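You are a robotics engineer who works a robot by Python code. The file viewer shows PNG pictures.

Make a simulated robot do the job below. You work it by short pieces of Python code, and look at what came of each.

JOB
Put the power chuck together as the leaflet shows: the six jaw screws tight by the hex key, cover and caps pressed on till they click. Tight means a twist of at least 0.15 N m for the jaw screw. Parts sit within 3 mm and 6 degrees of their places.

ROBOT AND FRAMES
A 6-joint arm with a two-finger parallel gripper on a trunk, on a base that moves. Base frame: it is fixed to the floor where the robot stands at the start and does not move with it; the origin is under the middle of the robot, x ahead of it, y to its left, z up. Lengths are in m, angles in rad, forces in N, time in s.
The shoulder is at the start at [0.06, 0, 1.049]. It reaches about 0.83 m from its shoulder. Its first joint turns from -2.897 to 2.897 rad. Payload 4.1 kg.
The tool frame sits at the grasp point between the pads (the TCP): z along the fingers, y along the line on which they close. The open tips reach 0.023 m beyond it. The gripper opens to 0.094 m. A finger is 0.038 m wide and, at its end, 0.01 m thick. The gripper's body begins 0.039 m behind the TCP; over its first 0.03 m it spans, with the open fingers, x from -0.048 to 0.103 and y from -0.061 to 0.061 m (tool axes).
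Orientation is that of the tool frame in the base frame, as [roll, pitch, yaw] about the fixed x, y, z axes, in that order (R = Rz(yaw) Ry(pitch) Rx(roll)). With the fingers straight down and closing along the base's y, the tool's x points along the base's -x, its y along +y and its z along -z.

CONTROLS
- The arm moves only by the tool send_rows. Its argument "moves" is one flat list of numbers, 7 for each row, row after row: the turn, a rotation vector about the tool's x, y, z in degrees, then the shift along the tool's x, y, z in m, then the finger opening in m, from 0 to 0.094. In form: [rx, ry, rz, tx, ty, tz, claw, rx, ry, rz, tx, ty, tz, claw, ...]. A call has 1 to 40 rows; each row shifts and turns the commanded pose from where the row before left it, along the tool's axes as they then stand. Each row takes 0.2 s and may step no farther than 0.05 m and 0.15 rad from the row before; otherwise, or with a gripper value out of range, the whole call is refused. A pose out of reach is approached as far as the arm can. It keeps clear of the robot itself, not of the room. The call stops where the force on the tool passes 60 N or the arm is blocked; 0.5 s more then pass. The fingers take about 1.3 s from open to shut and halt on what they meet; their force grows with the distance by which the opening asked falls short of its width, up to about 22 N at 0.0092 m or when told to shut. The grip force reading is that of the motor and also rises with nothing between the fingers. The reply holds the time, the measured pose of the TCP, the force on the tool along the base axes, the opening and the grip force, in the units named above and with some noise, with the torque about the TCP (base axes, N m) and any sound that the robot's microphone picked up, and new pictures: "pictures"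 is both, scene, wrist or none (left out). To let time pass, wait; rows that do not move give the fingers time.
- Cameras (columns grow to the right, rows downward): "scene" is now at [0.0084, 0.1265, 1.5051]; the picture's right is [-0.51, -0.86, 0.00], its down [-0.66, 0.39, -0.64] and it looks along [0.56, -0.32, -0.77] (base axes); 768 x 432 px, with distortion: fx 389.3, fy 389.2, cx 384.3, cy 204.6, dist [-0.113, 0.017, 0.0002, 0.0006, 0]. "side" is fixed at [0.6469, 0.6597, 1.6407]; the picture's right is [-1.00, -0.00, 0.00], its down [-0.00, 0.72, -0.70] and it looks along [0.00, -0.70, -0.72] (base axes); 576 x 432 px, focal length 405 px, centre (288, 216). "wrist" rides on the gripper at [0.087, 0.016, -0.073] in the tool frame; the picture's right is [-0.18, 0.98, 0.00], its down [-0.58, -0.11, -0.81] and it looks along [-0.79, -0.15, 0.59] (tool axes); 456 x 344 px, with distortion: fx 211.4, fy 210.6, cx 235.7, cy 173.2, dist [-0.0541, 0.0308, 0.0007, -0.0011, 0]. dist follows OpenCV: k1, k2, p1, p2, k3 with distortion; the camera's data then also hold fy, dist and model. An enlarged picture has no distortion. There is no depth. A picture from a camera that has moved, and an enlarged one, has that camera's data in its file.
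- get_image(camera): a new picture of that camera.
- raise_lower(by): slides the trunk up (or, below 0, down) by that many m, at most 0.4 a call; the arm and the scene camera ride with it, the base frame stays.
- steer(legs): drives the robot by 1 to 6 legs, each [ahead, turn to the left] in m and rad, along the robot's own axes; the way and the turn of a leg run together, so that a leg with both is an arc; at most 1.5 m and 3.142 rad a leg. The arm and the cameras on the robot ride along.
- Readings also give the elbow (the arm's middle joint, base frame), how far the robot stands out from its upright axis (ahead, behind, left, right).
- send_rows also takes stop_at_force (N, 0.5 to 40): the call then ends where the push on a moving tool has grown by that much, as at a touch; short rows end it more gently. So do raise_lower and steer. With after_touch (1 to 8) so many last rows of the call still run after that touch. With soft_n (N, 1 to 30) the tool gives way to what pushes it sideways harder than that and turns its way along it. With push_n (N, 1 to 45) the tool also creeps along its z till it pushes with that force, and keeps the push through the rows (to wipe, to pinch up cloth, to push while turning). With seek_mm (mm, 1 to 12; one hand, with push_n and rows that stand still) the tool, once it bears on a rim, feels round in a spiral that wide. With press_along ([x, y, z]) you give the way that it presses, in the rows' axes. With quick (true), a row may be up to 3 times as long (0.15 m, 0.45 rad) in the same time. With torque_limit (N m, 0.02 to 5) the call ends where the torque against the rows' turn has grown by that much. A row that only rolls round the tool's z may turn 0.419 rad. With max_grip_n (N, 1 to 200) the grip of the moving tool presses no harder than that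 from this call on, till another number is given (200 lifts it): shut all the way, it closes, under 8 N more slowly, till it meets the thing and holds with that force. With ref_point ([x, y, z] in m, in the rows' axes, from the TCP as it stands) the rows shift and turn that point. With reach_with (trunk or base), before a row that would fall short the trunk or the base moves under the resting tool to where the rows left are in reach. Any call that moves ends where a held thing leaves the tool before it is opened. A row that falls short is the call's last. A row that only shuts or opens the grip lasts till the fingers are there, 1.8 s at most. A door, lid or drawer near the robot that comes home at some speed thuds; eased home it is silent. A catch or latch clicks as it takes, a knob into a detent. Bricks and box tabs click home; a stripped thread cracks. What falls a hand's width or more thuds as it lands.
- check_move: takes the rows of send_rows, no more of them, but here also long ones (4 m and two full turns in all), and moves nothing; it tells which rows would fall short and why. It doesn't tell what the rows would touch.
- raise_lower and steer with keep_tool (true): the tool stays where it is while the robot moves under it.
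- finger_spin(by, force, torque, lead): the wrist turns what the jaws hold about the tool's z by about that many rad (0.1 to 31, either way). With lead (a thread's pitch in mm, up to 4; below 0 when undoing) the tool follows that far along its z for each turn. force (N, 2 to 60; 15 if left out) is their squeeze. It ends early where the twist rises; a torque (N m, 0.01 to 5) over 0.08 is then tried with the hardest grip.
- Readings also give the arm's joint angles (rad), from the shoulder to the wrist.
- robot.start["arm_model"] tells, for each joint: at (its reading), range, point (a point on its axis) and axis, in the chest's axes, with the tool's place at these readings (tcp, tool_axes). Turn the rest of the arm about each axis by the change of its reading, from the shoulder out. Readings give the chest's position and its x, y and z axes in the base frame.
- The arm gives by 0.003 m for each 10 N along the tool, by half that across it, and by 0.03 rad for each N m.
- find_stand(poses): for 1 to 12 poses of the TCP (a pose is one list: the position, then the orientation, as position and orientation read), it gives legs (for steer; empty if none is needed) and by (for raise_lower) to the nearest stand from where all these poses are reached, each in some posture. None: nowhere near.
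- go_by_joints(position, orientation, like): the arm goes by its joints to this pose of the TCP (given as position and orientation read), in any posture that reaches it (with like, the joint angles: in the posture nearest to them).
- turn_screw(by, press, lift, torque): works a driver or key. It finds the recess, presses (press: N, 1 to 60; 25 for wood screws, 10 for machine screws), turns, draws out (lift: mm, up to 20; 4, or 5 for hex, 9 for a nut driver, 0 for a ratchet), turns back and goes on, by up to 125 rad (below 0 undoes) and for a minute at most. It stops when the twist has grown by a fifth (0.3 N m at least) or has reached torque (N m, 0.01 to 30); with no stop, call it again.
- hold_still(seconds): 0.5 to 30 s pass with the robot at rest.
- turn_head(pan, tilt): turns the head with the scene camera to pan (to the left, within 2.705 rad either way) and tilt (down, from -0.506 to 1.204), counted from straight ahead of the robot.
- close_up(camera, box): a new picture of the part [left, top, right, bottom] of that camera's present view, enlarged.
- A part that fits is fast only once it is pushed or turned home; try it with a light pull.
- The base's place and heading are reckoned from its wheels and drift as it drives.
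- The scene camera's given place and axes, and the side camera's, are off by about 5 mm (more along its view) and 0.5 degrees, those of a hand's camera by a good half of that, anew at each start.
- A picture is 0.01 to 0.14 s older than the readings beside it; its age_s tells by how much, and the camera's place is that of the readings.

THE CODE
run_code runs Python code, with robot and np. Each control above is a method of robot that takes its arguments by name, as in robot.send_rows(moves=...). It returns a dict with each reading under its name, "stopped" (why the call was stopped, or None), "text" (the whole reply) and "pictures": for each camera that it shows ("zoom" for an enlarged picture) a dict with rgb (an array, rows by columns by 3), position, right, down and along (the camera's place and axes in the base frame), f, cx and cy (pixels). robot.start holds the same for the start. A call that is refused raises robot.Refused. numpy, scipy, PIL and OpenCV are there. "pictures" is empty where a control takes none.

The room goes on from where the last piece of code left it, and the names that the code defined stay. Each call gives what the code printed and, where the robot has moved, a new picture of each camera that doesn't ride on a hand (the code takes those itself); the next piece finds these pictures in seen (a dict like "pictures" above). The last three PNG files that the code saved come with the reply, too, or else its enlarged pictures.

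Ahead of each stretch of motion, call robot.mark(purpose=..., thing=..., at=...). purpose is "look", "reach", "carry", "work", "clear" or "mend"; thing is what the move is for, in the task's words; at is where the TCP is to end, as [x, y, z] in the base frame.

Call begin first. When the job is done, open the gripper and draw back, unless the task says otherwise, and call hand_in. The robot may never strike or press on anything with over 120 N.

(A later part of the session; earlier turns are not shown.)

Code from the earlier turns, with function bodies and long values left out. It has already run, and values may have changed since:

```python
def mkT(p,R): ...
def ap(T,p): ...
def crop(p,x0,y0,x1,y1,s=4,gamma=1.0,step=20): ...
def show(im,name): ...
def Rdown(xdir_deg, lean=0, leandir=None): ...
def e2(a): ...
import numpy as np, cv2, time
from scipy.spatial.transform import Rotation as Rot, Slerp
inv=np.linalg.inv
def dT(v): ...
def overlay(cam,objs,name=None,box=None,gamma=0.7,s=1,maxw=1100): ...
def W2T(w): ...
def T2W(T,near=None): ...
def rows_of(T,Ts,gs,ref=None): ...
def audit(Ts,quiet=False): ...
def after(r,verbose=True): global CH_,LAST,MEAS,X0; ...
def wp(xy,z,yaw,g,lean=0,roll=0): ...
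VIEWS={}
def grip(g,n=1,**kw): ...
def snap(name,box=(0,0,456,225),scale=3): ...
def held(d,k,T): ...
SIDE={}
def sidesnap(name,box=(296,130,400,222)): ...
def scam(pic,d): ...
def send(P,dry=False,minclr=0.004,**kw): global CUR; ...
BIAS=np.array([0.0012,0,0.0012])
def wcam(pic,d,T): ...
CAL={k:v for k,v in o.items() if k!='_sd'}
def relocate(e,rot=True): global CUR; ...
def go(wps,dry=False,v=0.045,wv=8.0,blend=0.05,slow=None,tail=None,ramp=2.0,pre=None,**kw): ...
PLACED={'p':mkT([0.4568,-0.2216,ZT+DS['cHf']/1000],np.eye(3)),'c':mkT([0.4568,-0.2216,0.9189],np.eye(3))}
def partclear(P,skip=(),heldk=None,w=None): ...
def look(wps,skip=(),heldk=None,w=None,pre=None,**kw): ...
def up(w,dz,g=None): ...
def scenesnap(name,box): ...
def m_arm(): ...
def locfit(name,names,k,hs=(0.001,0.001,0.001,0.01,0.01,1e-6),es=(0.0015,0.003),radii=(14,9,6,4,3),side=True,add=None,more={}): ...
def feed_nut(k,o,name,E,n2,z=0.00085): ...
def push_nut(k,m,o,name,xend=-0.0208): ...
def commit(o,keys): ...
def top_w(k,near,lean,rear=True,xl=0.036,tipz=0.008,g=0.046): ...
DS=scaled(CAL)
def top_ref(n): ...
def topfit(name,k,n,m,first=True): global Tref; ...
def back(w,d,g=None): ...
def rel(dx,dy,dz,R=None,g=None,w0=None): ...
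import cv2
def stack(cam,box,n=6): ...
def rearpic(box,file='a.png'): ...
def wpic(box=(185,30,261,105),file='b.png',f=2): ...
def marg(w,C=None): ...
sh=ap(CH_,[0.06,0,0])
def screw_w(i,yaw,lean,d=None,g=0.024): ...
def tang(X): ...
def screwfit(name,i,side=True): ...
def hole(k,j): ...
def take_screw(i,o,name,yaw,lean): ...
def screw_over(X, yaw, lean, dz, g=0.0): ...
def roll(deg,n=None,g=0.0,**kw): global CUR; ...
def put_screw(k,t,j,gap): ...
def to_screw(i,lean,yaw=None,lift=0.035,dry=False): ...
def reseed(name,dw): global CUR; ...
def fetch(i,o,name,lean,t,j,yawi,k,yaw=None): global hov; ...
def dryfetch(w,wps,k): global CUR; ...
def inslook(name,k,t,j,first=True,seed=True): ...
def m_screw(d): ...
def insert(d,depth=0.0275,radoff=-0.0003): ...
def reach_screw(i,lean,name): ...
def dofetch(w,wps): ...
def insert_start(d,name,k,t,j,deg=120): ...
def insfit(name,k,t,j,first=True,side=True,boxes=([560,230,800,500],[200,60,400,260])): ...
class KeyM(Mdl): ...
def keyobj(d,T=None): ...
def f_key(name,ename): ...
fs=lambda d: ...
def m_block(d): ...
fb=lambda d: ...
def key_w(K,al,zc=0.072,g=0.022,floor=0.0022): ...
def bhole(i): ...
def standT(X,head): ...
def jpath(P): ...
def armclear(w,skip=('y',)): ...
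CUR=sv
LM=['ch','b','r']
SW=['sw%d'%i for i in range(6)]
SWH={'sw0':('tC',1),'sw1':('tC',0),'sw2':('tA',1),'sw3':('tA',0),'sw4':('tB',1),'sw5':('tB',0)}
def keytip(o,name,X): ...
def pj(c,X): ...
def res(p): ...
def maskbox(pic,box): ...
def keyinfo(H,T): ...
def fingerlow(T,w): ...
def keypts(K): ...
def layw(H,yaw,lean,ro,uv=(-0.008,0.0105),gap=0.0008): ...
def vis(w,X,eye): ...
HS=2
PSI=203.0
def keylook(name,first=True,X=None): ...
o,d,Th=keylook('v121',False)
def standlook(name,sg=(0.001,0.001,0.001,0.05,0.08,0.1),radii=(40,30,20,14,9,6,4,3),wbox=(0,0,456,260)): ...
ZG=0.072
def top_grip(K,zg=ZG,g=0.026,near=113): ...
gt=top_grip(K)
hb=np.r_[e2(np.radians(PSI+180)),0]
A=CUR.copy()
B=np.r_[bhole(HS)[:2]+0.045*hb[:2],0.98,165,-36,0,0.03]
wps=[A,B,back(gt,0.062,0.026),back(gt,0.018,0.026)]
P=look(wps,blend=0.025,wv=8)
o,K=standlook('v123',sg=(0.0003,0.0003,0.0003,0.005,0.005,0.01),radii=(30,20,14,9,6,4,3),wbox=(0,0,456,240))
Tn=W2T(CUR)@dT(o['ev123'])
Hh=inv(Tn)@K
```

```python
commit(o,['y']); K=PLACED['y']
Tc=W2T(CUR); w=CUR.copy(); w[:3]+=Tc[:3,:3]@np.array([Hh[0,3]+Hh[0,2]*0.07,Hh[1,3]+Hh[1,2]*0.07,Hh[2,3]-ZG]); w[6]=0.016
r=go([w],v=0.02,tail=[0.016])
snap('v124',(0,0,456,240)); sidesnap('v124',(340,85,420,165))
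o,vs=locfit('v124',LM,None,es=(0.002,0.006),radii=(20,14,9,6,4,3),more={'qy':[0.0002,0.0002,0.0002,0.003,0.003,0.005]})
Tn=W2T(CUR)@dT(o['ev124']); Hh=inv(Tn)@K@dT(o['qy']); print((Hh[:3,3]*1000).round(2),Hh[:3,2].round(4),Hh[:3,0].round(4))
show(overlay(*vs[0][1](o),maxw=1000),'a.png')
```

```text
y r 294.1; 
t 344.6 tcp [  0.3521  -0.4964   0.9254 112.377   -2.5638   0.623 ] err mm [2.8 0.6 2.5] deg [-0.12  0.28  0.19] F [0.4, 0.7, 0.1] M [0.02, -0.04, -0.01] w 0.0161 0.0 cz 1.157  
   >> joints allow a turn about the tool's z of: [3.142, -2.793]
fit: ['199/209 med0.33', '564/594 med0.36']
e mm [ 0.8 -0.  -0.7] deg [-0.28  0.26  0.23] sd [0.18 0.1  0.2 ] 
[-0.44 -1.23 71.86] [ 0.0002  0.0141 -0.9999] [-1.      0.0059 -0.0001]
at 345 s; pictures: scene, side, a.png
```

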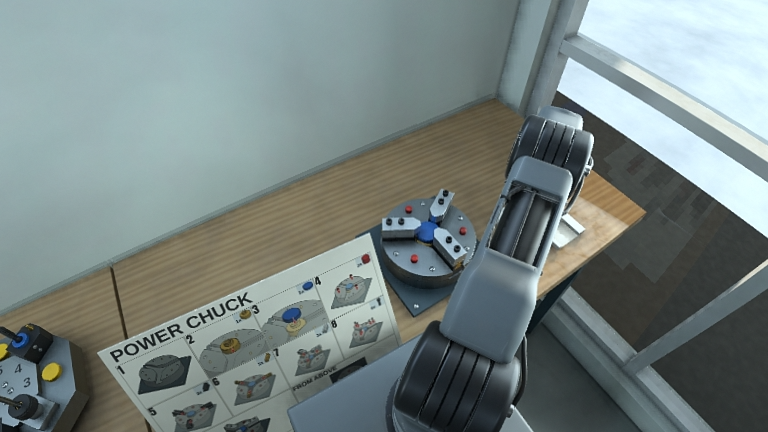

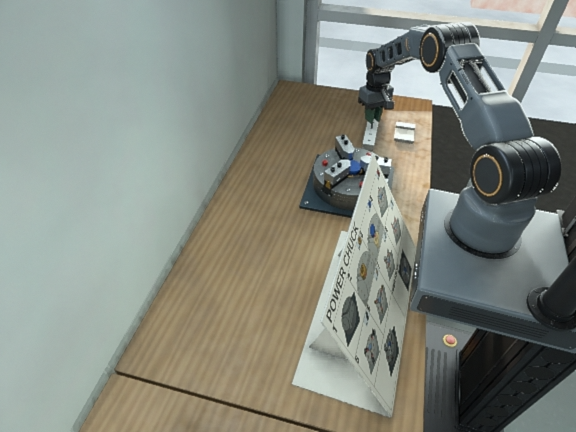

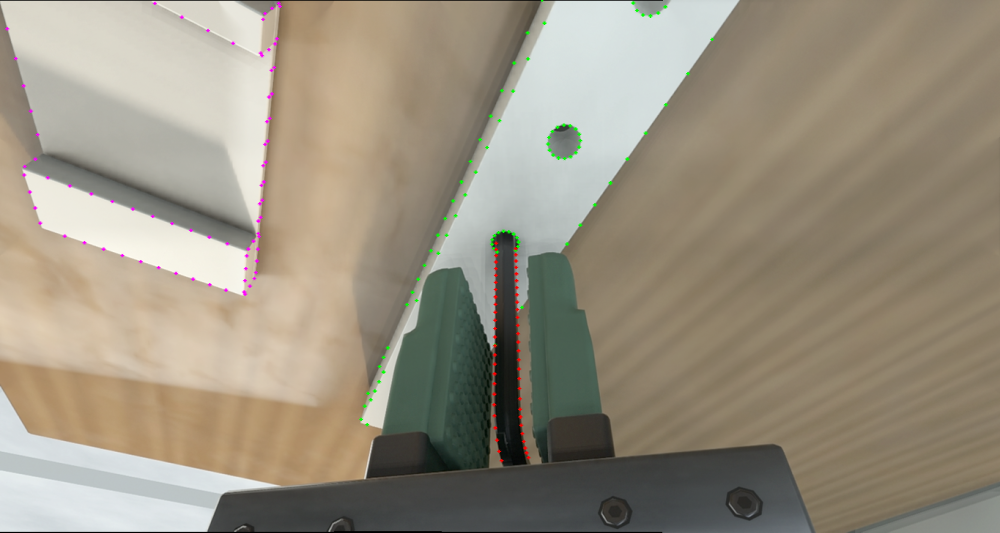

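```python
relocate(o['ev124'],rot=False)
r=grip(0.0,max_grip_n=200)
CAL['H0']=mkT([Hh[0,3],0,Hh[2,3]],np.diag([-1.,1,-1])); CAL['h']=np.zeros(6); KSTAND=PLACED.pop('y')
def head(k): return ap(PLACED[k],[0,0,DS['sH']/1000])
def key_over(k,yaw,dz=0.006):
    R=Rdown(yaw,0); H=CAL['H0']@dT(CAL['h']); c=head(k)+[0,0,dz]-R@H[:3,3]; return np.array(wp(c,c[2],yaw,0.0,0))
for k in SW:
    print(k,head(k).round(4),end=' '); audit([W2T(key_over(k,y,z)) for z in (-0.009,0.006) for y in range(-30,300,10)],quiet=False)
hov=key_over('sw0',112.6); hov[:3]-=0.0007*tang(hov)
a=back(CUR,0.028,0.0); b=up(hov,0.018,0.0); a2=up(a,0.06,0.0); m=a2+0.4*(b-a2); m[2]=b[2]-0.003
wps=[a,a2,m,b,hov]
P=look(wps,w=0.006,blend=0.04); H=CAL['H0']; print(np.array([ap(W2T(x)@H,[0,0,0]) for x in P]).round(3))
```

```text
t 345.4 tcp [  0.352   -0.4965   0.925  112.372   -2.5781   0.6432] err mm [ 3.  -0.2  1.5] deg [-0.1   0.3   0.19] F [-0.8, -0.1, 0.1] M [0.02, 0.03, -0.02] w 0.0058 22.1 cz 1.157  
   >> mean force: [-0.07, -0.29, 0.05] | joints allow a turn about the tool's z of: [3.142, -2.793]
sw0 [ 0.4696 -0.2787  0.9731] rows 66 leaf clr 0.126 joint margin [2.23 1.61 0.66 2.86 1.17 0.13] max dq 5.59
sw1 [ 0.4758 -0.3038  0.9744] rows 66 leaf clr 0.152 joint margin [2.21 1.55 0.76 2.86 1.13 0.11] max dq 5.59
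sw2 [ 0.4996 -0.1781  0.9739] rows 66 leaf clr 0.033 joint margin [2.45 1.74 0.45 2.86 1.25 0.07] max dq 5.59
sw3 [ 0.5184 -0.16    0.9744] rows 66 leaf clr 0.023 joint margin [ 2.52  1.74  0.46  2.86  1.24 -0.  ] max dq 5.59
sw4 [ 0.3978 -0.2056  0.9738] rows 66 leaf clr 0.063 joint margin [2.18 1.62 0.28 2.86 1.29 0.08] max dq 5.59
sw5 [ 0.3727 -0.1983  0.9746] rows 66 leaf clr 0.066 joint margin [2.13 1.57 0.21 2.86 1.31 0.03] max dq 5.59
rows 10 leaf clr 0.126 joint margin [1.84 0.98 0.67 2.84 0.9  2.78] max dq 0.16
parts ((0.0413, 'b', 2, 0), 0.277)
[[ 0.347 -0.495  0.863]
 [ 0.348 -0.495  0.896]
 [ 0.353 -0.487  0.938]
 [ 0.37  -0.456  0.964]
 [ 0.389 -0.422  0.984]
 [ 0.41  -0.384  0.994]
 [ 0.432 -0.346  0.996]
 [ 0.453 -0.307  0.996]
 [ 0.469 -0.28   0.99 ]
 [ 0.469 -0.279  0.979]]
at 345 s; pictures: scene, side
```

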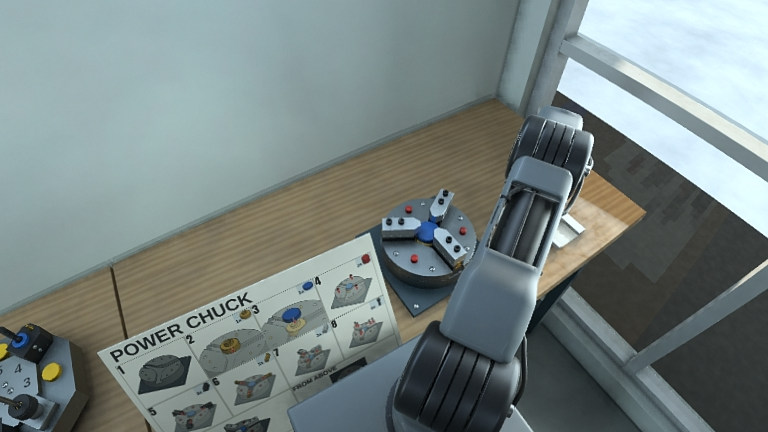

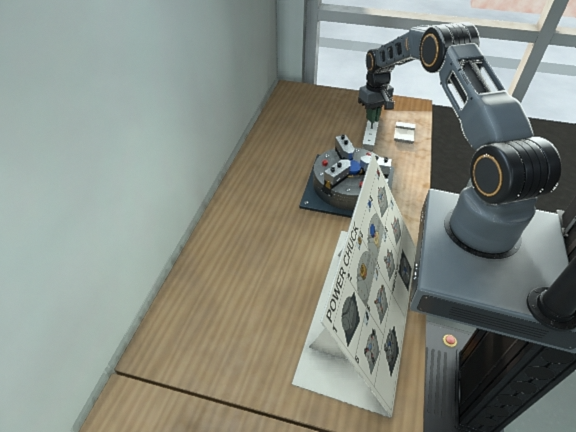

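```python
hov[2]-=0.0015; wps[-1]=hov
robot.mark(purpose='carry',thing='hex key',at=list(hov[:3]))
r=go(wps,blend=0.04)
def keyscrew(name,k,first=True,extra=()):
    t=SWH[k][0]; snap(name); sidesnap(name,{'tC':(296,105,400,200),'tA':(290,120,394,215),'tB':(330,110,434,205)}[t])
    dz=LAST['position'][2]-0.0008-CUR[2]
    if abs(dz)>0.0015: reseed(name,[0,0,dz])
    more={'q'+k:[0.0007,0.0007,0.0007,0.003,0.003,1e-6],'q'+t:[0.0005,0.0003,0.0002,0.002,0.002,0.003]}
    for e in extra: more['q'+e]=[0.001,0.001,0.002,0.003,0.003,1e-6]
    o,vs=locfit(name,LM,'y',hs=(0.0007,0.0003,0.0007,0.005,0.012,0.01),es=(0.003,0.008),radii=(30,20,14,9,6,4,3),more=more)
    Tn=W2T(CUR)@dT(o['e'+name]); Th=held(o,'y',Tn)[1]; ims=[]
    for v,sz,s_ in zip(vs,(150,110),(3,4)):
        c,ob=v[1](o); u,vv=pj(c,Th[:3,3]); ims.append(overlay(c,ob,box=[int(max(0,u-sz)),int(max(0,vv-sz)),int(u+sz),int(vv+sz)],s=s_))
    commit(o,[x[1:] for x in more]); CAL['h']=o['h']; Hh=inv(Tn)@Th
    print('in hand tip',(Hh[:3,3]*1000).round(2),'axis',np.degrees(Hh[:2,2]).round(2),'roll',np.degrees(Hh[1,0]).round(1),'| gaps',{e:round((PLACED[e][2,3]-hole(*SWH[e])[2])*1000,2) for e in (k,)+tuple(extra)})
    d,Th=keytip(o,name,head(k)); show(ims[0],'a.png'); show(ims[1],'b.png'); return o,d
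o,d=keyscrew('v125','sw0')
```

```text
rows 10 leaf clr 0.126 joint margin [1.84 0.98 0.67 2.84 0.9  2.78] max dq 0.16
t 347.9 tcp [  0.4694  -0.2793   1.0499 112.5091  -0.353   -0.3508] err mm [ 0.5 -0.6  0.4] deg [-0.35  0.35  0.09] F [-0.2, 0.6, 0.1] M [-0.04, -0.08, 0.01] w 0.0058 22.5 cz 1.157  
   >> joints allow a turn about the tool's z of: [2.793, -3.142]
fit: ['627/659 med0.26', '1174/1251 med0.36']
e mm [-0.3 -0.8 -0.3] deg [-0.28  0.43  0.18] sd [0.13 0.09 0.13] h mm [-0.5 -0.2  0.1] deg [-0.02  0.06  0.03] sd [0.32 0.13 0.48]
sw0 r 59.1; tC r 100.4; 
in hand tip [ 0.05 -0.16 71.78] axis [-0.06  0.02] roll 0.0 | gaps {'sw0': np.float64(3.06)}
tip-target mm [-1.42  0.17  4.92] tang -1.06 rad -0.96 tilt [-0.06 -0.55] head -67.5
at 348 s; pictures: scene, side, a.png, b.png
```

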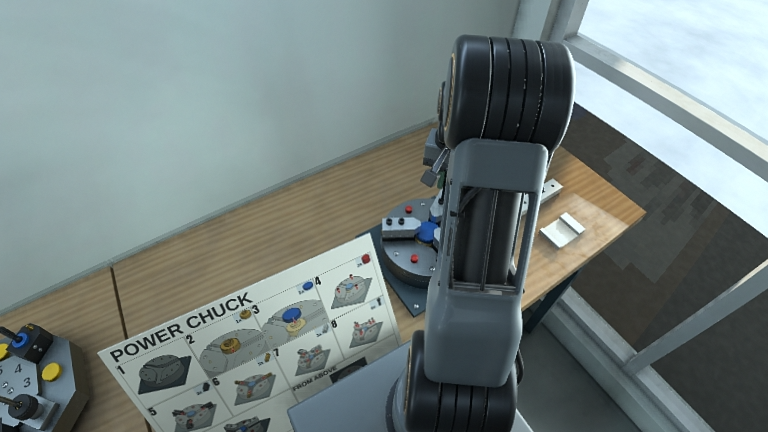

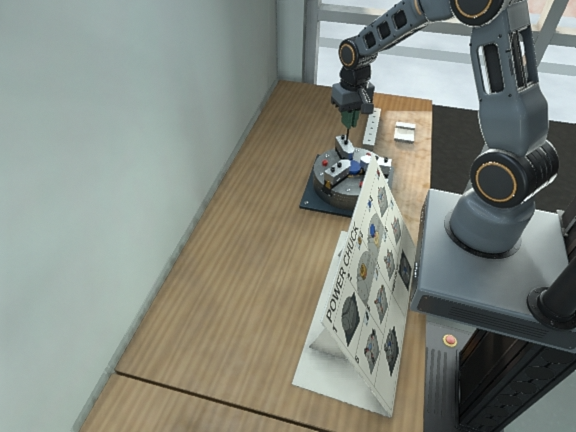

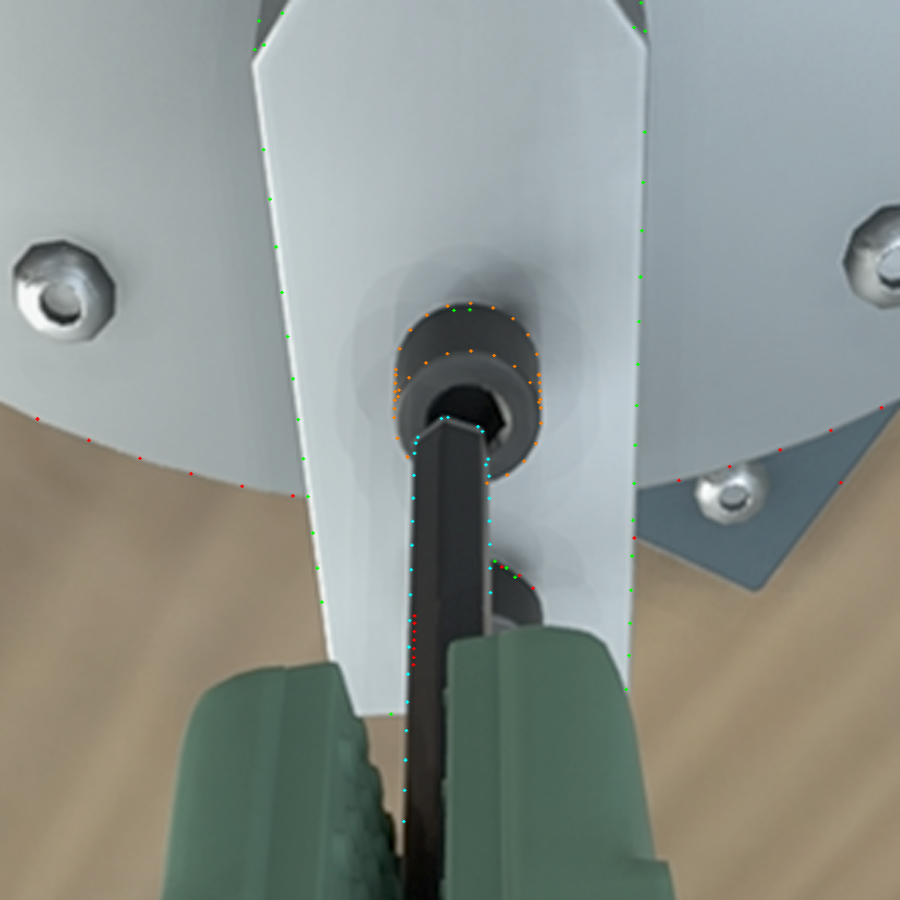

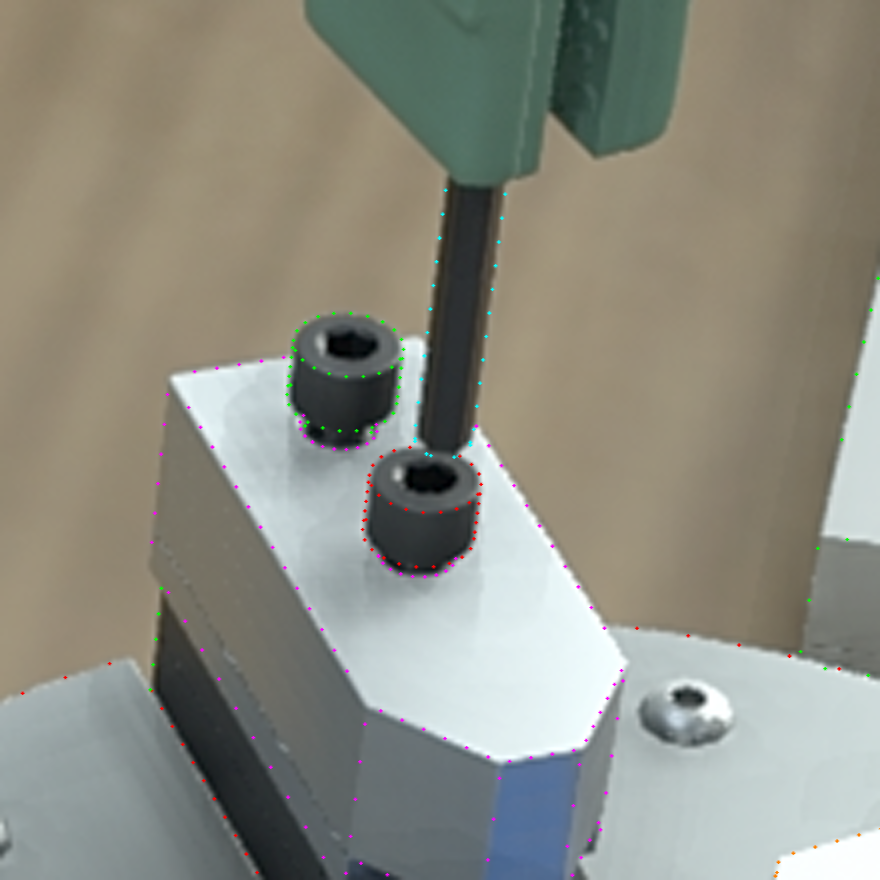

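```python
print(BIAS)
def resync(r,near=None):
    global CUR
    T=mkT(np.array(r['position'])-BIAS,Rot.from_euler('xyz',r['orientation']).as_matrix())
    az=np.degrees(np.arctan2(*(T[:2,3]-sh[:2])[::-1])); near=az+180-np.degrees(r['joint angles'][-1])
    CUR=np.r_[T2W(T,near),0.0]; after(r); print('CUR',CUR.round(4))
def tighten(d,by=40,torque=0.25):
    if np.linalg.norm(d[:2])>0.0008 or not 0.0035<d[2]<0.008:
        w=CUR.copy(); w[:3]+=np.array([0,0,np.clip(d[2],0.004,0.006)])-d; go([w],v=0.02)
    robot.mark(purpose='work',thing='jaw screw',at=list(CUR[:3]-[0,0,0.012]))
    t0=LAST['t']; r=robot.turn_screw(by=by,press=10,lift=5,torque=torque); print(r['text']); print('took',r['t']-t0); resync(r); return r
r=tighten(d)
snap('v126'); sidesnap('v126',(296,105,400,200))
show(crop(VIEWS['v126'][0]['rgb'],[450,100,950,600],2) if 0 else VIEWS['v126'][0]['rgb'],'a.png'); show(cv2.resize(SIDE['v126'][0]['rgb'][120:400,160:440],None,fx=3,fy=3,interpolation=cv2.INTER_CUBIC),'b.png')
```

```text
[0.0012 0.     0.0012]
t 348.4 tcp [  0.4708  -0.2794   1.0502 112.5278  -0.3705  -0.2102] err mm [ 0.6 -0.5  0.7] deg [-0.21  0.37  0.07] F [0.4, 0.5, 0.2] M [-0.02, -0.03, -0.02] w 0.0058 21.9 cz 1.157  
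   >> joints allow a turn about the tool's z of: [2.793, -3.142]
t: 411.9
position: [0.4696, -0.2767, 1.0504]
orientation: [3.139, 0.015, -0.248]
contact_force: [0.6, -0.2, -0.3]
torque: [0.02, -0.02, 0.0]
gripper_width: 0.0058
gripper_force: 22.1
joint angles: [0.627, 0.419, 0.0, 1.894, -0.014, 0.84, 2.454]
elbow: [0.3126, -0.0567, 1.4272]
trunk travel left (down, up): [-0.588, 0.002]
robot x, y, heading: [0.1627, 0.0956, -0.323]
stands out: [0.526, 0.258, 0.268, 0.308]
chest position: [0.1619, 0.0929, 1.157]
chest axes: [[0.9488, -0.3158, 0.0], [0.3158, 0.9488, 0.0], [0.0, 0.0, 1.0]]
head pan, tilt: [-0.529, 0.873]
turned: 5.794
took 63.5
t 411.9 tcp [  0.4698  -0.2778   1.0508 -14.2995   0.7362   0.0167] err mm [ 1.4 -1.1  1.6] deg [0.17 0.12 0.09] F [0.6, -0.2, -0.3] M [0.02, -0.02, 0.0] w 0.0058 22.1 cz 1.157  
   >> turned: 5.794
CUR [  0.4684  -0.2767   1.0492 -14.2094   0.8594  -0.1485   0.    ]
at 412 s; pictures: scene, side, a.png, b.png
```

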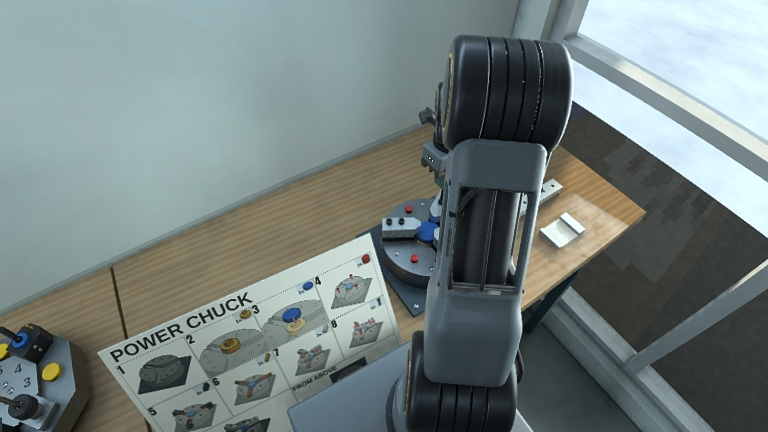

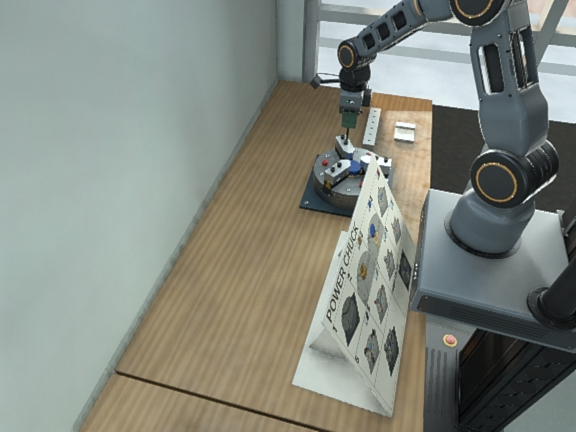

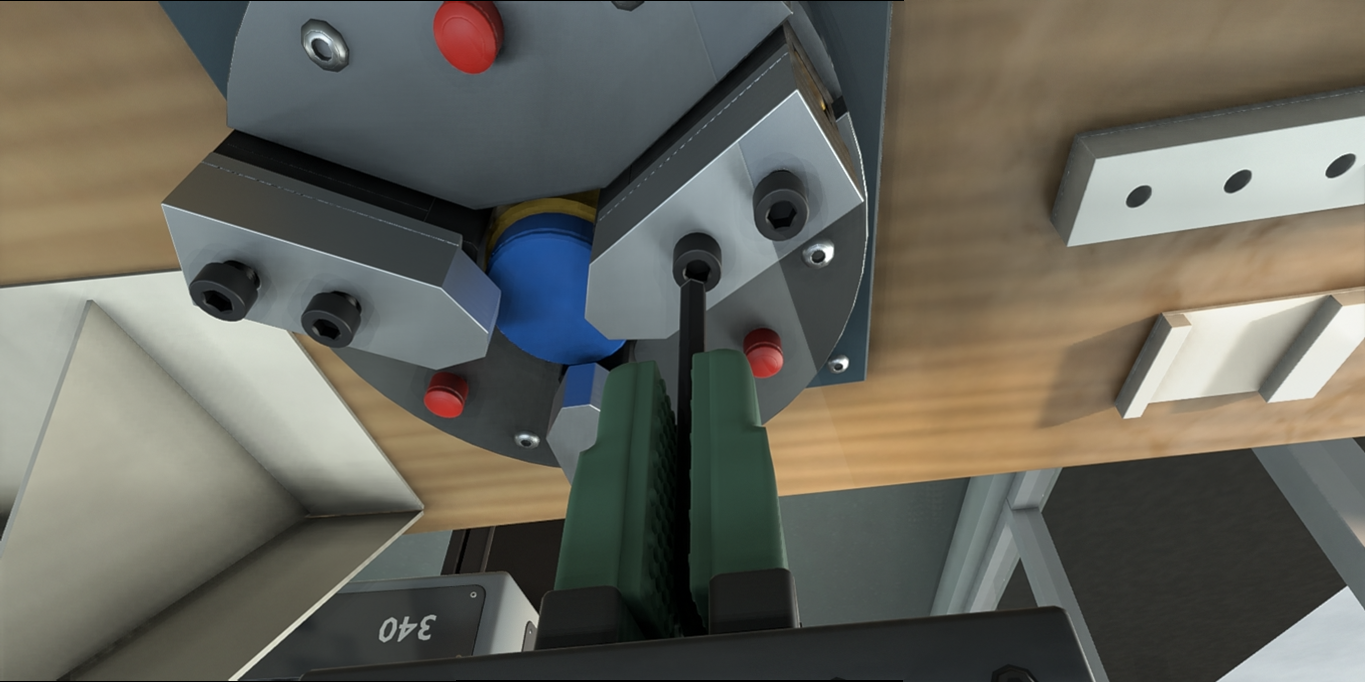

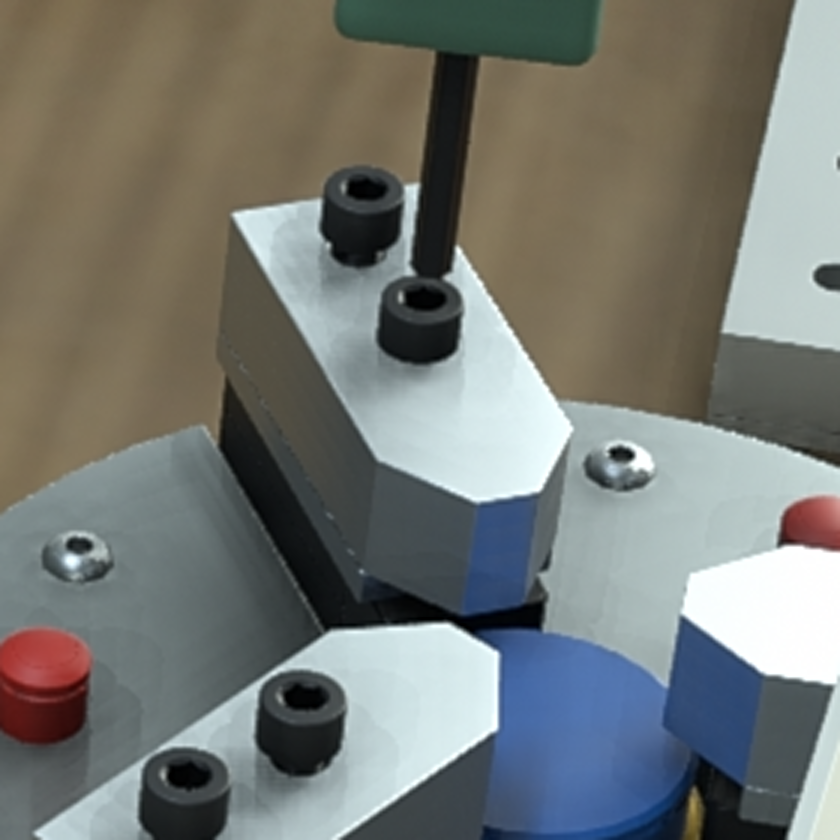

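```python
PLACED['sw0'][2,3]-=0.001
o,d=keyscrew('v127','sw0',extra=('sw1',)); print(r['stopped'],[k for k in r if k not in LAST or 1])
```

```text
fit: ['952/1035 med0.38', '1201/1267 med0.35']
e mm [1.3 0.4 0.4] deg [0.11 0.13 0.14] sd [0.11 0.09 0.07] h mm [-0.9 -0.1  0.8] deg [-0.11  0.23  0.06] sd [0.18 0.11 0.28]
sw0 r 58.9; tC r 100.4; sw1 r 84.9; 
in hand tip [ 0.47 -0.15 71.02] axis [-0.23  0.11] roll 0.1 | gaps {'sw0': np.float64(1.68), 'sw1': np.float64(4.36)}
tip-target mm [-0.46  1.36  6.13] tang 0.41 rad -1.37 tilt [ 0.47 -0.19] head 165.7
None ['stopped', 'text', 't', 'position', 'orientation', 'contact_force', 'torque', 'gripper_width', 'gripper_force', 'joint angles', 'elbow', 'trunk travel left (down, up)', 'robot x, y, heading', 'stands out', 'chest position', 'chest axes', 'head pan, tilt', 'turned', 'pictures']
at 412 s; pictures: a.png, b.png
```

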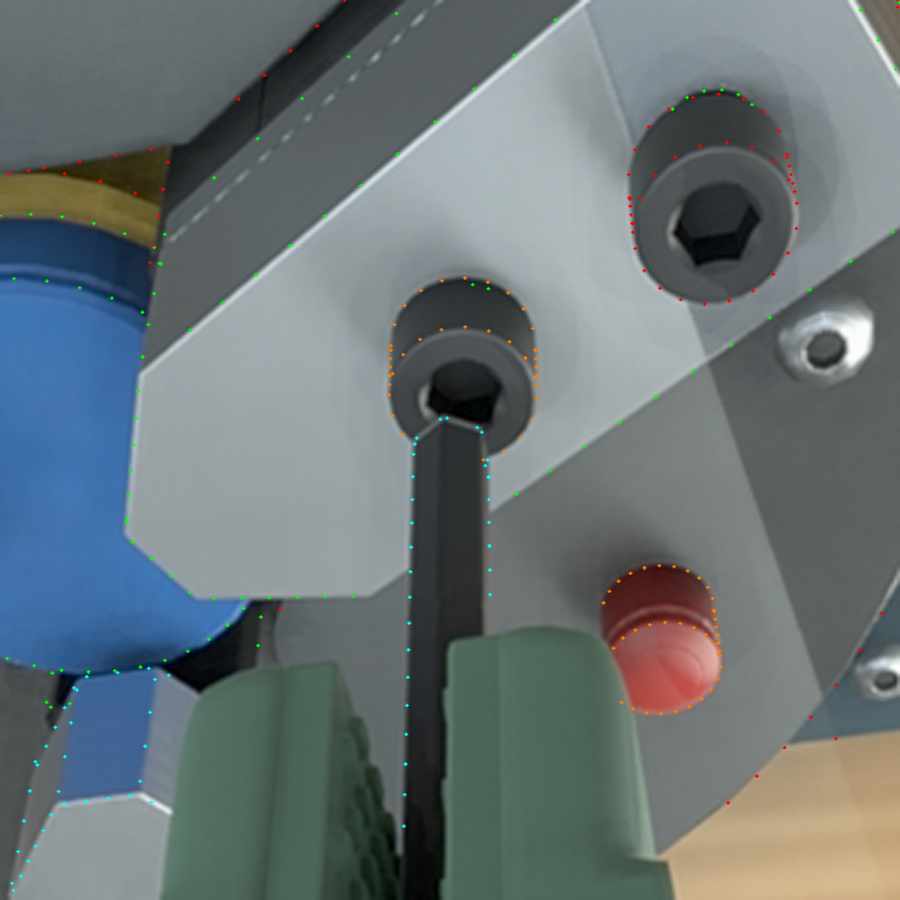

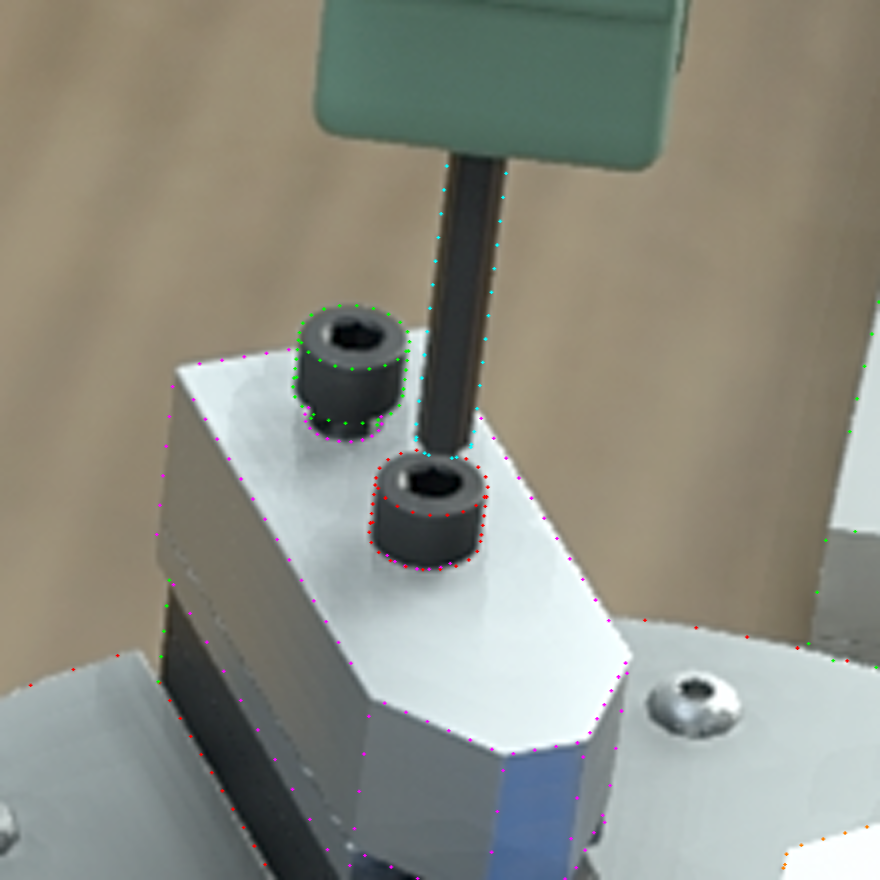

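```python
from scipy.ndimage import map_coordinates
def projN(c,X):
    q=(X-np.array(c['position'])); z=q@np.array(c['along']); return np.stack([c['cx']+c['f']*(q@np.array(c['right']))/z,c['cy']+c['f']*(q@np.array(c['down']))/z],-1)
def headview(k,Tn,n=3,R=0.008,N=200,dz=-0.0002):
    X=head(k); c0=wcam(VIEWS[LASTV][0],CAL,Tn)
    # raw pixel of the head: invert the zoom's mapping through the plain model
    q=X-np.array(c0['position']); x,y=q@np.array(c0['right'])/(q@np.array(c0['along'])),q@np.array(c0['down'])/(q@np.array(c0['along'])); r2=x*x+y*y; f=1-0.0541*r2+0.0308*r2*r2
    u,v=235.7+211.4*x*f,173.2+210.6*y*f; box=[int(u-38),int(v-29),int(u+38),int(v+29)]
    p=stack('wrist',box,n); c=wcam(p,CAL,Tn)
    g=np.linspace(-R,R,N); GX,GY=np.meshgrid(g,-g); P=np.stack([GX+X[0],GY+X[1],0*GX+X[2]+dz],-1); uv=projN(c,P)
    im=np.stack([map_coordinates(p['rgb'][...,i].astype(float),[uv[...,1],uv[...,0]],order=1) for i in range(3)],-1)
    return im
LASTV='v127'; Tn=W2T(CUR)@dT(o['ev127'])
print(projN(wcam(VIEWS[LASTV][0],CAL,Tn),head('sw0')),pj(wcam(VIEWS[LASTV][0],CAL,Tn),head('sw0')))
ims=[headview(k,Tn) for k in ('sw0','sw1','sw2','sw3')]
show(cv2.resize(np.clip(255*(np.hstack(ims)/160.)**0.7,0,255).astype(np.uint8),None,fx=1.8,fy=1.8,interpolation=cv2.INTER_CUBIC),'a.png')
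```

```text
[697.4132 273.3697] [697.4132 273.3697]
at 412 s; pictures: a.png
```

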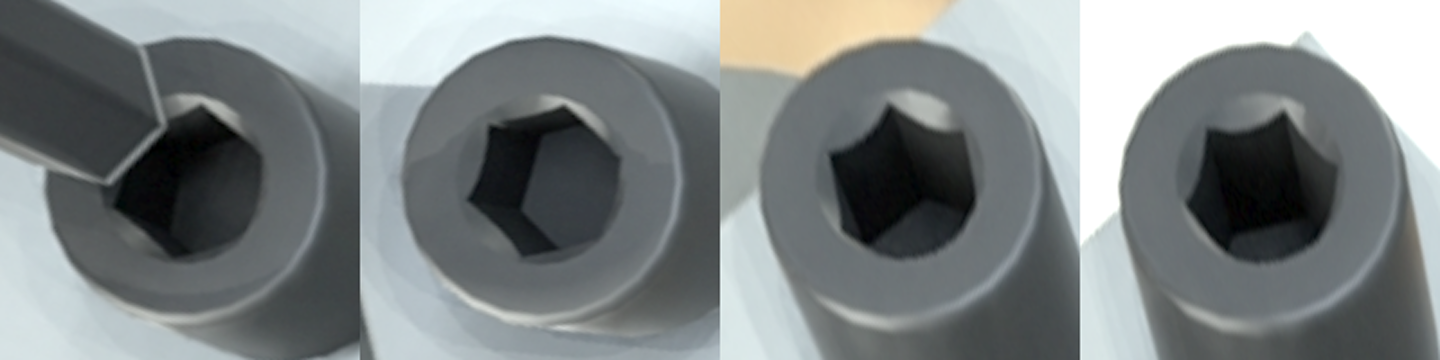

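```python
def socket(im,R=0.008):
    # hexagon of the socket mouth: centre (m, from the picture's middle) and corner angle, from the dark-to-light edge
    g=cv2.GaussianBlur(im.mean(2),(0,0),0.8); N=g.shape[0]; k=(N-1)/(2*R)
    def samp(x,y): return map_coordinates(g,[(R-y)*k,(x+R)*k],order=1)
    best=[]
    t=np.linspace(-0.42,0.42,9)
    for ph in np.arange(0,60,1.5):
        a=np.radians(ph+30+60*np.arange(6))[:,None]; nx,ny=np.cos(a),np.sin(a)
        for cx in np.arange(-0.0008,0.00081,0.0001):
            cy=np.arange(-0.0008,0.00081,0.0001)[:,None,None]
            ex=cx+0.00305*nx-ny*t*0.00352+0*cy; ey=cy+0.00305*ny+nx*t*0.00352
            dlt=np.log(samp(ex+0.00022*nx,ey+0.00022*ny)+15)-np.log(samp(ex-0.00022*nx,ey-0.00022*ny)+15)
            sc=np.clip(dlt,-0.1,0.35).mean((1,2)); j=sc.argmax(); best.append((sc[j],ph,cx,cy[j,0,0]))
    best=np.array(best); return best[best[:,0].argmax()]
def drawsock(im,s,R=0.008,f=1.8):
    v=cv2.resize(np.clip(255*(im/160.)**0.7,0,255).astype(np.uint8),None,fx=f,fy=f,interpolation=cv2.INTER_CUBIC); k=v.shape[0]/(2*R)
    for i in range(6):
        a=np.radians(s[1]+60*i); cv2.circle(v,(int((s[2]+0.0036*np.cos(a)+R)*k),int((R-s[3]-0.0036*np.sin(a))*k)),3,(255,0,0),-1)
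    return v
ss=[socket(i) for i in ims]; print(np.round(np.array(ss)*[1,1,1000,1000],2))
show(np.hstack([drawsock(i,s) for i,s in zip(ims,ss)]),'a.png')
```

```text
[[ 0.3  13.5   0.6  -0.1 ]
 [ 0.34 13.5   0.4  -0.3 ]
 [ 0.35 36.    0.2  -0.3 ]
 [ 0.35 10.5   0.2  -0.5 ]]
at 412 s; pictures: a.png
```

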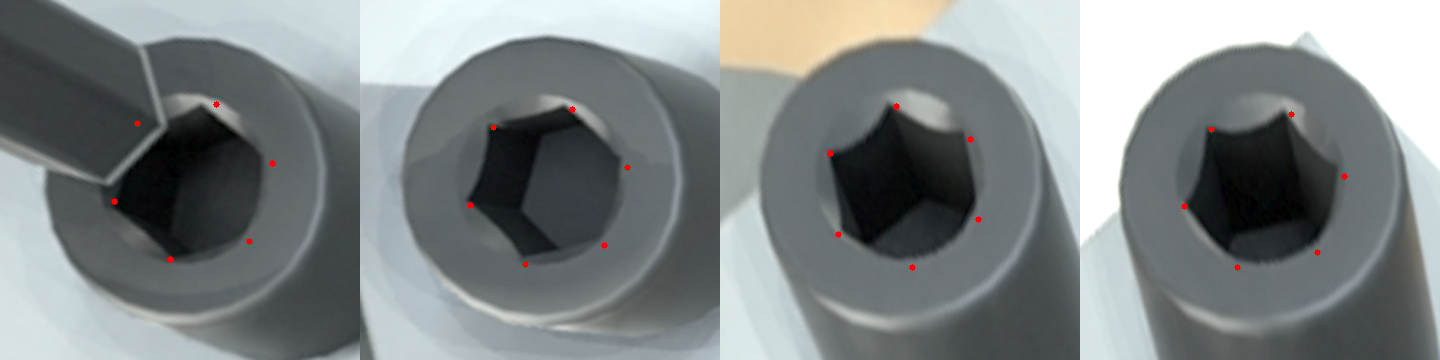

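```python
import inspect
print(LAST['torque'])
def yawrows(w,yaw1,step=23.5):
    n=int(np.ceil(abs(yaw1-w[3])/step-1e-9)); P=np.tile(w,(n,1)); P[:,3]=np.linspace(w[3],yaw1,n+1)[1:]; return P
def sendr(P,**kw):
    # like send, but keeps track of the roll when a call is stopped
    global CUR
    Ts=[W2T(w) for w in P]; c=audit(Ts,quiet=True); assert c>0.004
    mv=[float(np.round(x,7)) for x in rows_of(W2T(CUR),Ts,P[:,6])]
    r0=LAST; w0=CUR.copy(); r=robot.send_rows(moves=mv,**kw)
    if r['stopped'] or 'push_n' in kw:
        dj=np.degrees(r['joint angles'][-1]-r0['joint angles'][-1]); CUR=w0.copy(); CUR[3]-=dj; CUR[:3]+=np.array(r['position'])-np.array(r0['position'])
    else: CUR=np.array(P[-1])
    after(r); print('  t %.1f J6 %.1f torque'%(r['t'],np.degrees(r['joint angles'][-1])),r['torque'],'width',r['gripper_width']); return r
relocate(o['ev127'],rot=False)
w=key_over('sw0',CUR[3],0.003); print(CUR,w)
P=np.vstack([w,yawrows(w,259.5)])
print(len(P),marg(P[-1]))
robot.mark(purpose='reach',thing='jaw screw',at=list(P[-1,:3]))
r=sendr(P)
o,d=keyscrew('v128','sw0')
```

```text
[0.02, -0.02, 0.0]
[  0.4696  -0.2774   1.0488 -14.2094   0.8594  -0.1485   0.    ] [  0.4692  -0.2786   1.0457 -14.2094   0.       0.       0.    ]
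13 (array([2.23, 1.63, 0.67, 2.86, 1.19, 0.66]), array([ 0.63,  0.42,  1.9 ,  0.  ,  0.82, -2.34]), np.float64(0.185))
t 415.0 tcp [  0.4692  -0.2785   1.0464 259.4673  -0.0565   0.0785] err mm [0.1 0.1 0.7] deg [0.08 0.06 0.03] F [-0.2, 0.5, 0.4] M [0.0, 0.0, 0.0] w 0.0058 21.8 cz 1.157  
   >> joints allow a turn about the tool's z of: [5.236, -0.524]
  t 415.0 J6 -134.2 torque [0.0, 0.0, 0.0] width 0.0058
fit: ['744/807 med0.41', '1211/1291 med0.37']
e mm [-0.   1.6 -0.2] deg [0.14 0.12 0.15] sd [0.12 0.1  0.1 ] h mm [-0.5 -0.2  0.1] deg [-0.03  1.09  0.07] sd [0.36 0.11 0.39]
sw0 r 58.9; tC r 100.5; 
in hand tip [ 0.03 -0.25 71.76] axis [-1.09  0.03] roll 0.1 | gaps {'sw0': np.float64(1.67)}
tip-target mm [-1.66 -0.02  2.5 ] tang -1.37 rad -0.94 tilt [0.06 1.21] head 79.4
at 415 s; pictures: scene, side, a.png, b.png
```

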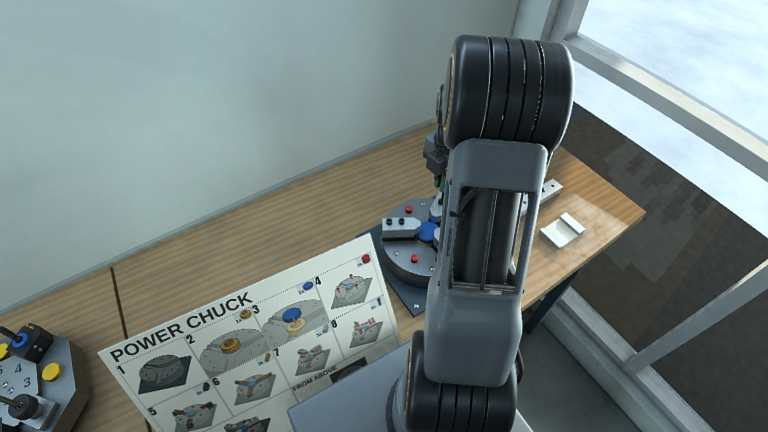

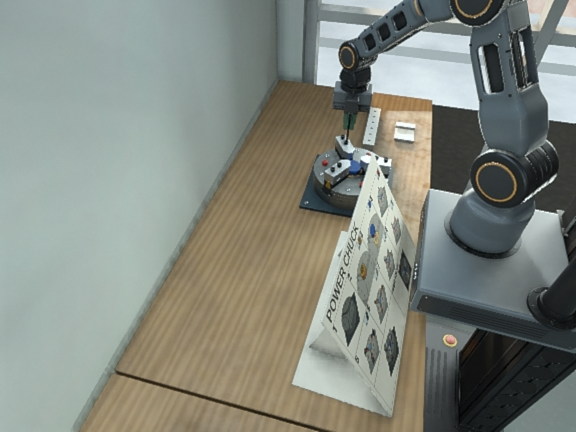

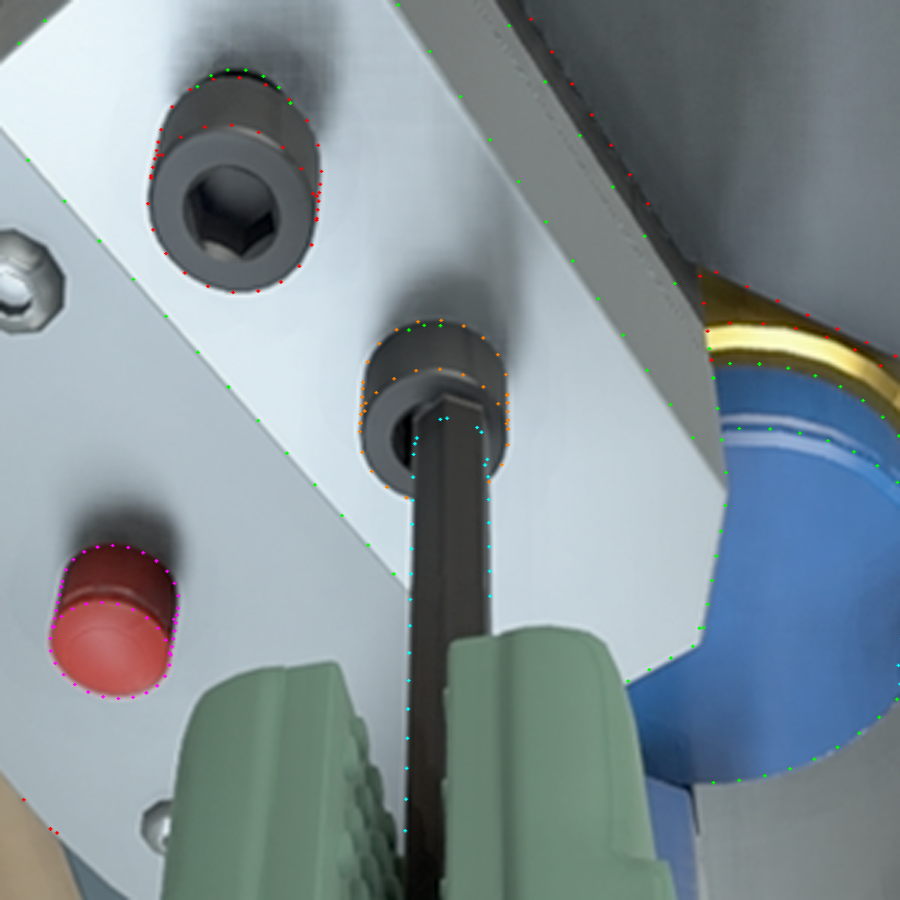

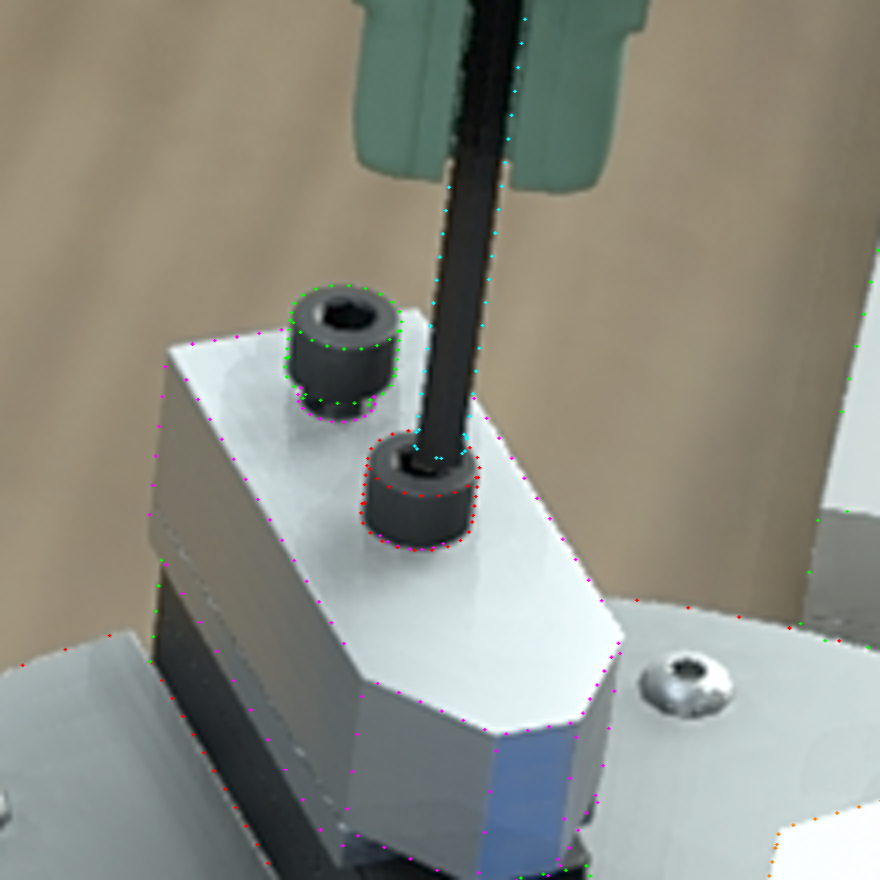

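```python
Tn=W2T(CUR)@dT(o['ev128']); c0=wcam(VIEWS['v128'][0],CAL,Tn)
def rawbox(X,c0,hw=24,hh=18):
    q=X-np.array(c0['position']); x,y=q@np.array(c0['right'])/(q@np.array(c0['along'])),q@np.array(c0['down'])/(q@np.array(c0['along'])); r2=x*x+y*y; f=1-0.0541*r2+0.0308*r2*r2
    u,v=235.7+211.4*x*f,173.2+210.6*y*f; return [int(u-hw),int(v-hh),int(u+hw),int(v+hh)]
box=rawbox(head('sw0'),c0,38,29); print(box)
p=stack('wrist',box,6); print(p['rgb'].shape,p['f'])
def enh(im,lo=20,hi=150): return np.clip(255*(np.clip(im.astype(float)-lo,0,None)/(hi-lo))**0.8,0,255).astype(np.uint8)
im=enh(p['rgb']); H_,W_=im.shape[:2]
show(cv2.resize(im[H_//2-90:H_//2+90,W_//2-90:W_//2+90],None,fx=5,fy=5,interpolation=cv2.INTER_CUBIC),'a.png')
p2=stack('side',[300,104,396,176],6); im2=enh(p2['rgb']); c=scam(p2,CAL); u,v=pj(c,head('sw0')); u,v=int(u),int(v)
show(cv2.resize(im2[v-50:v+40,u-45:u+45],None,fx=9,fy=9,interpolation=cv2.INTER_CUBIC),'b.png')
```

```text
[192, 64, 268, 122]
(347, 456, 3) 1227.6
at 415 s; pictures: a.png, b.png
```

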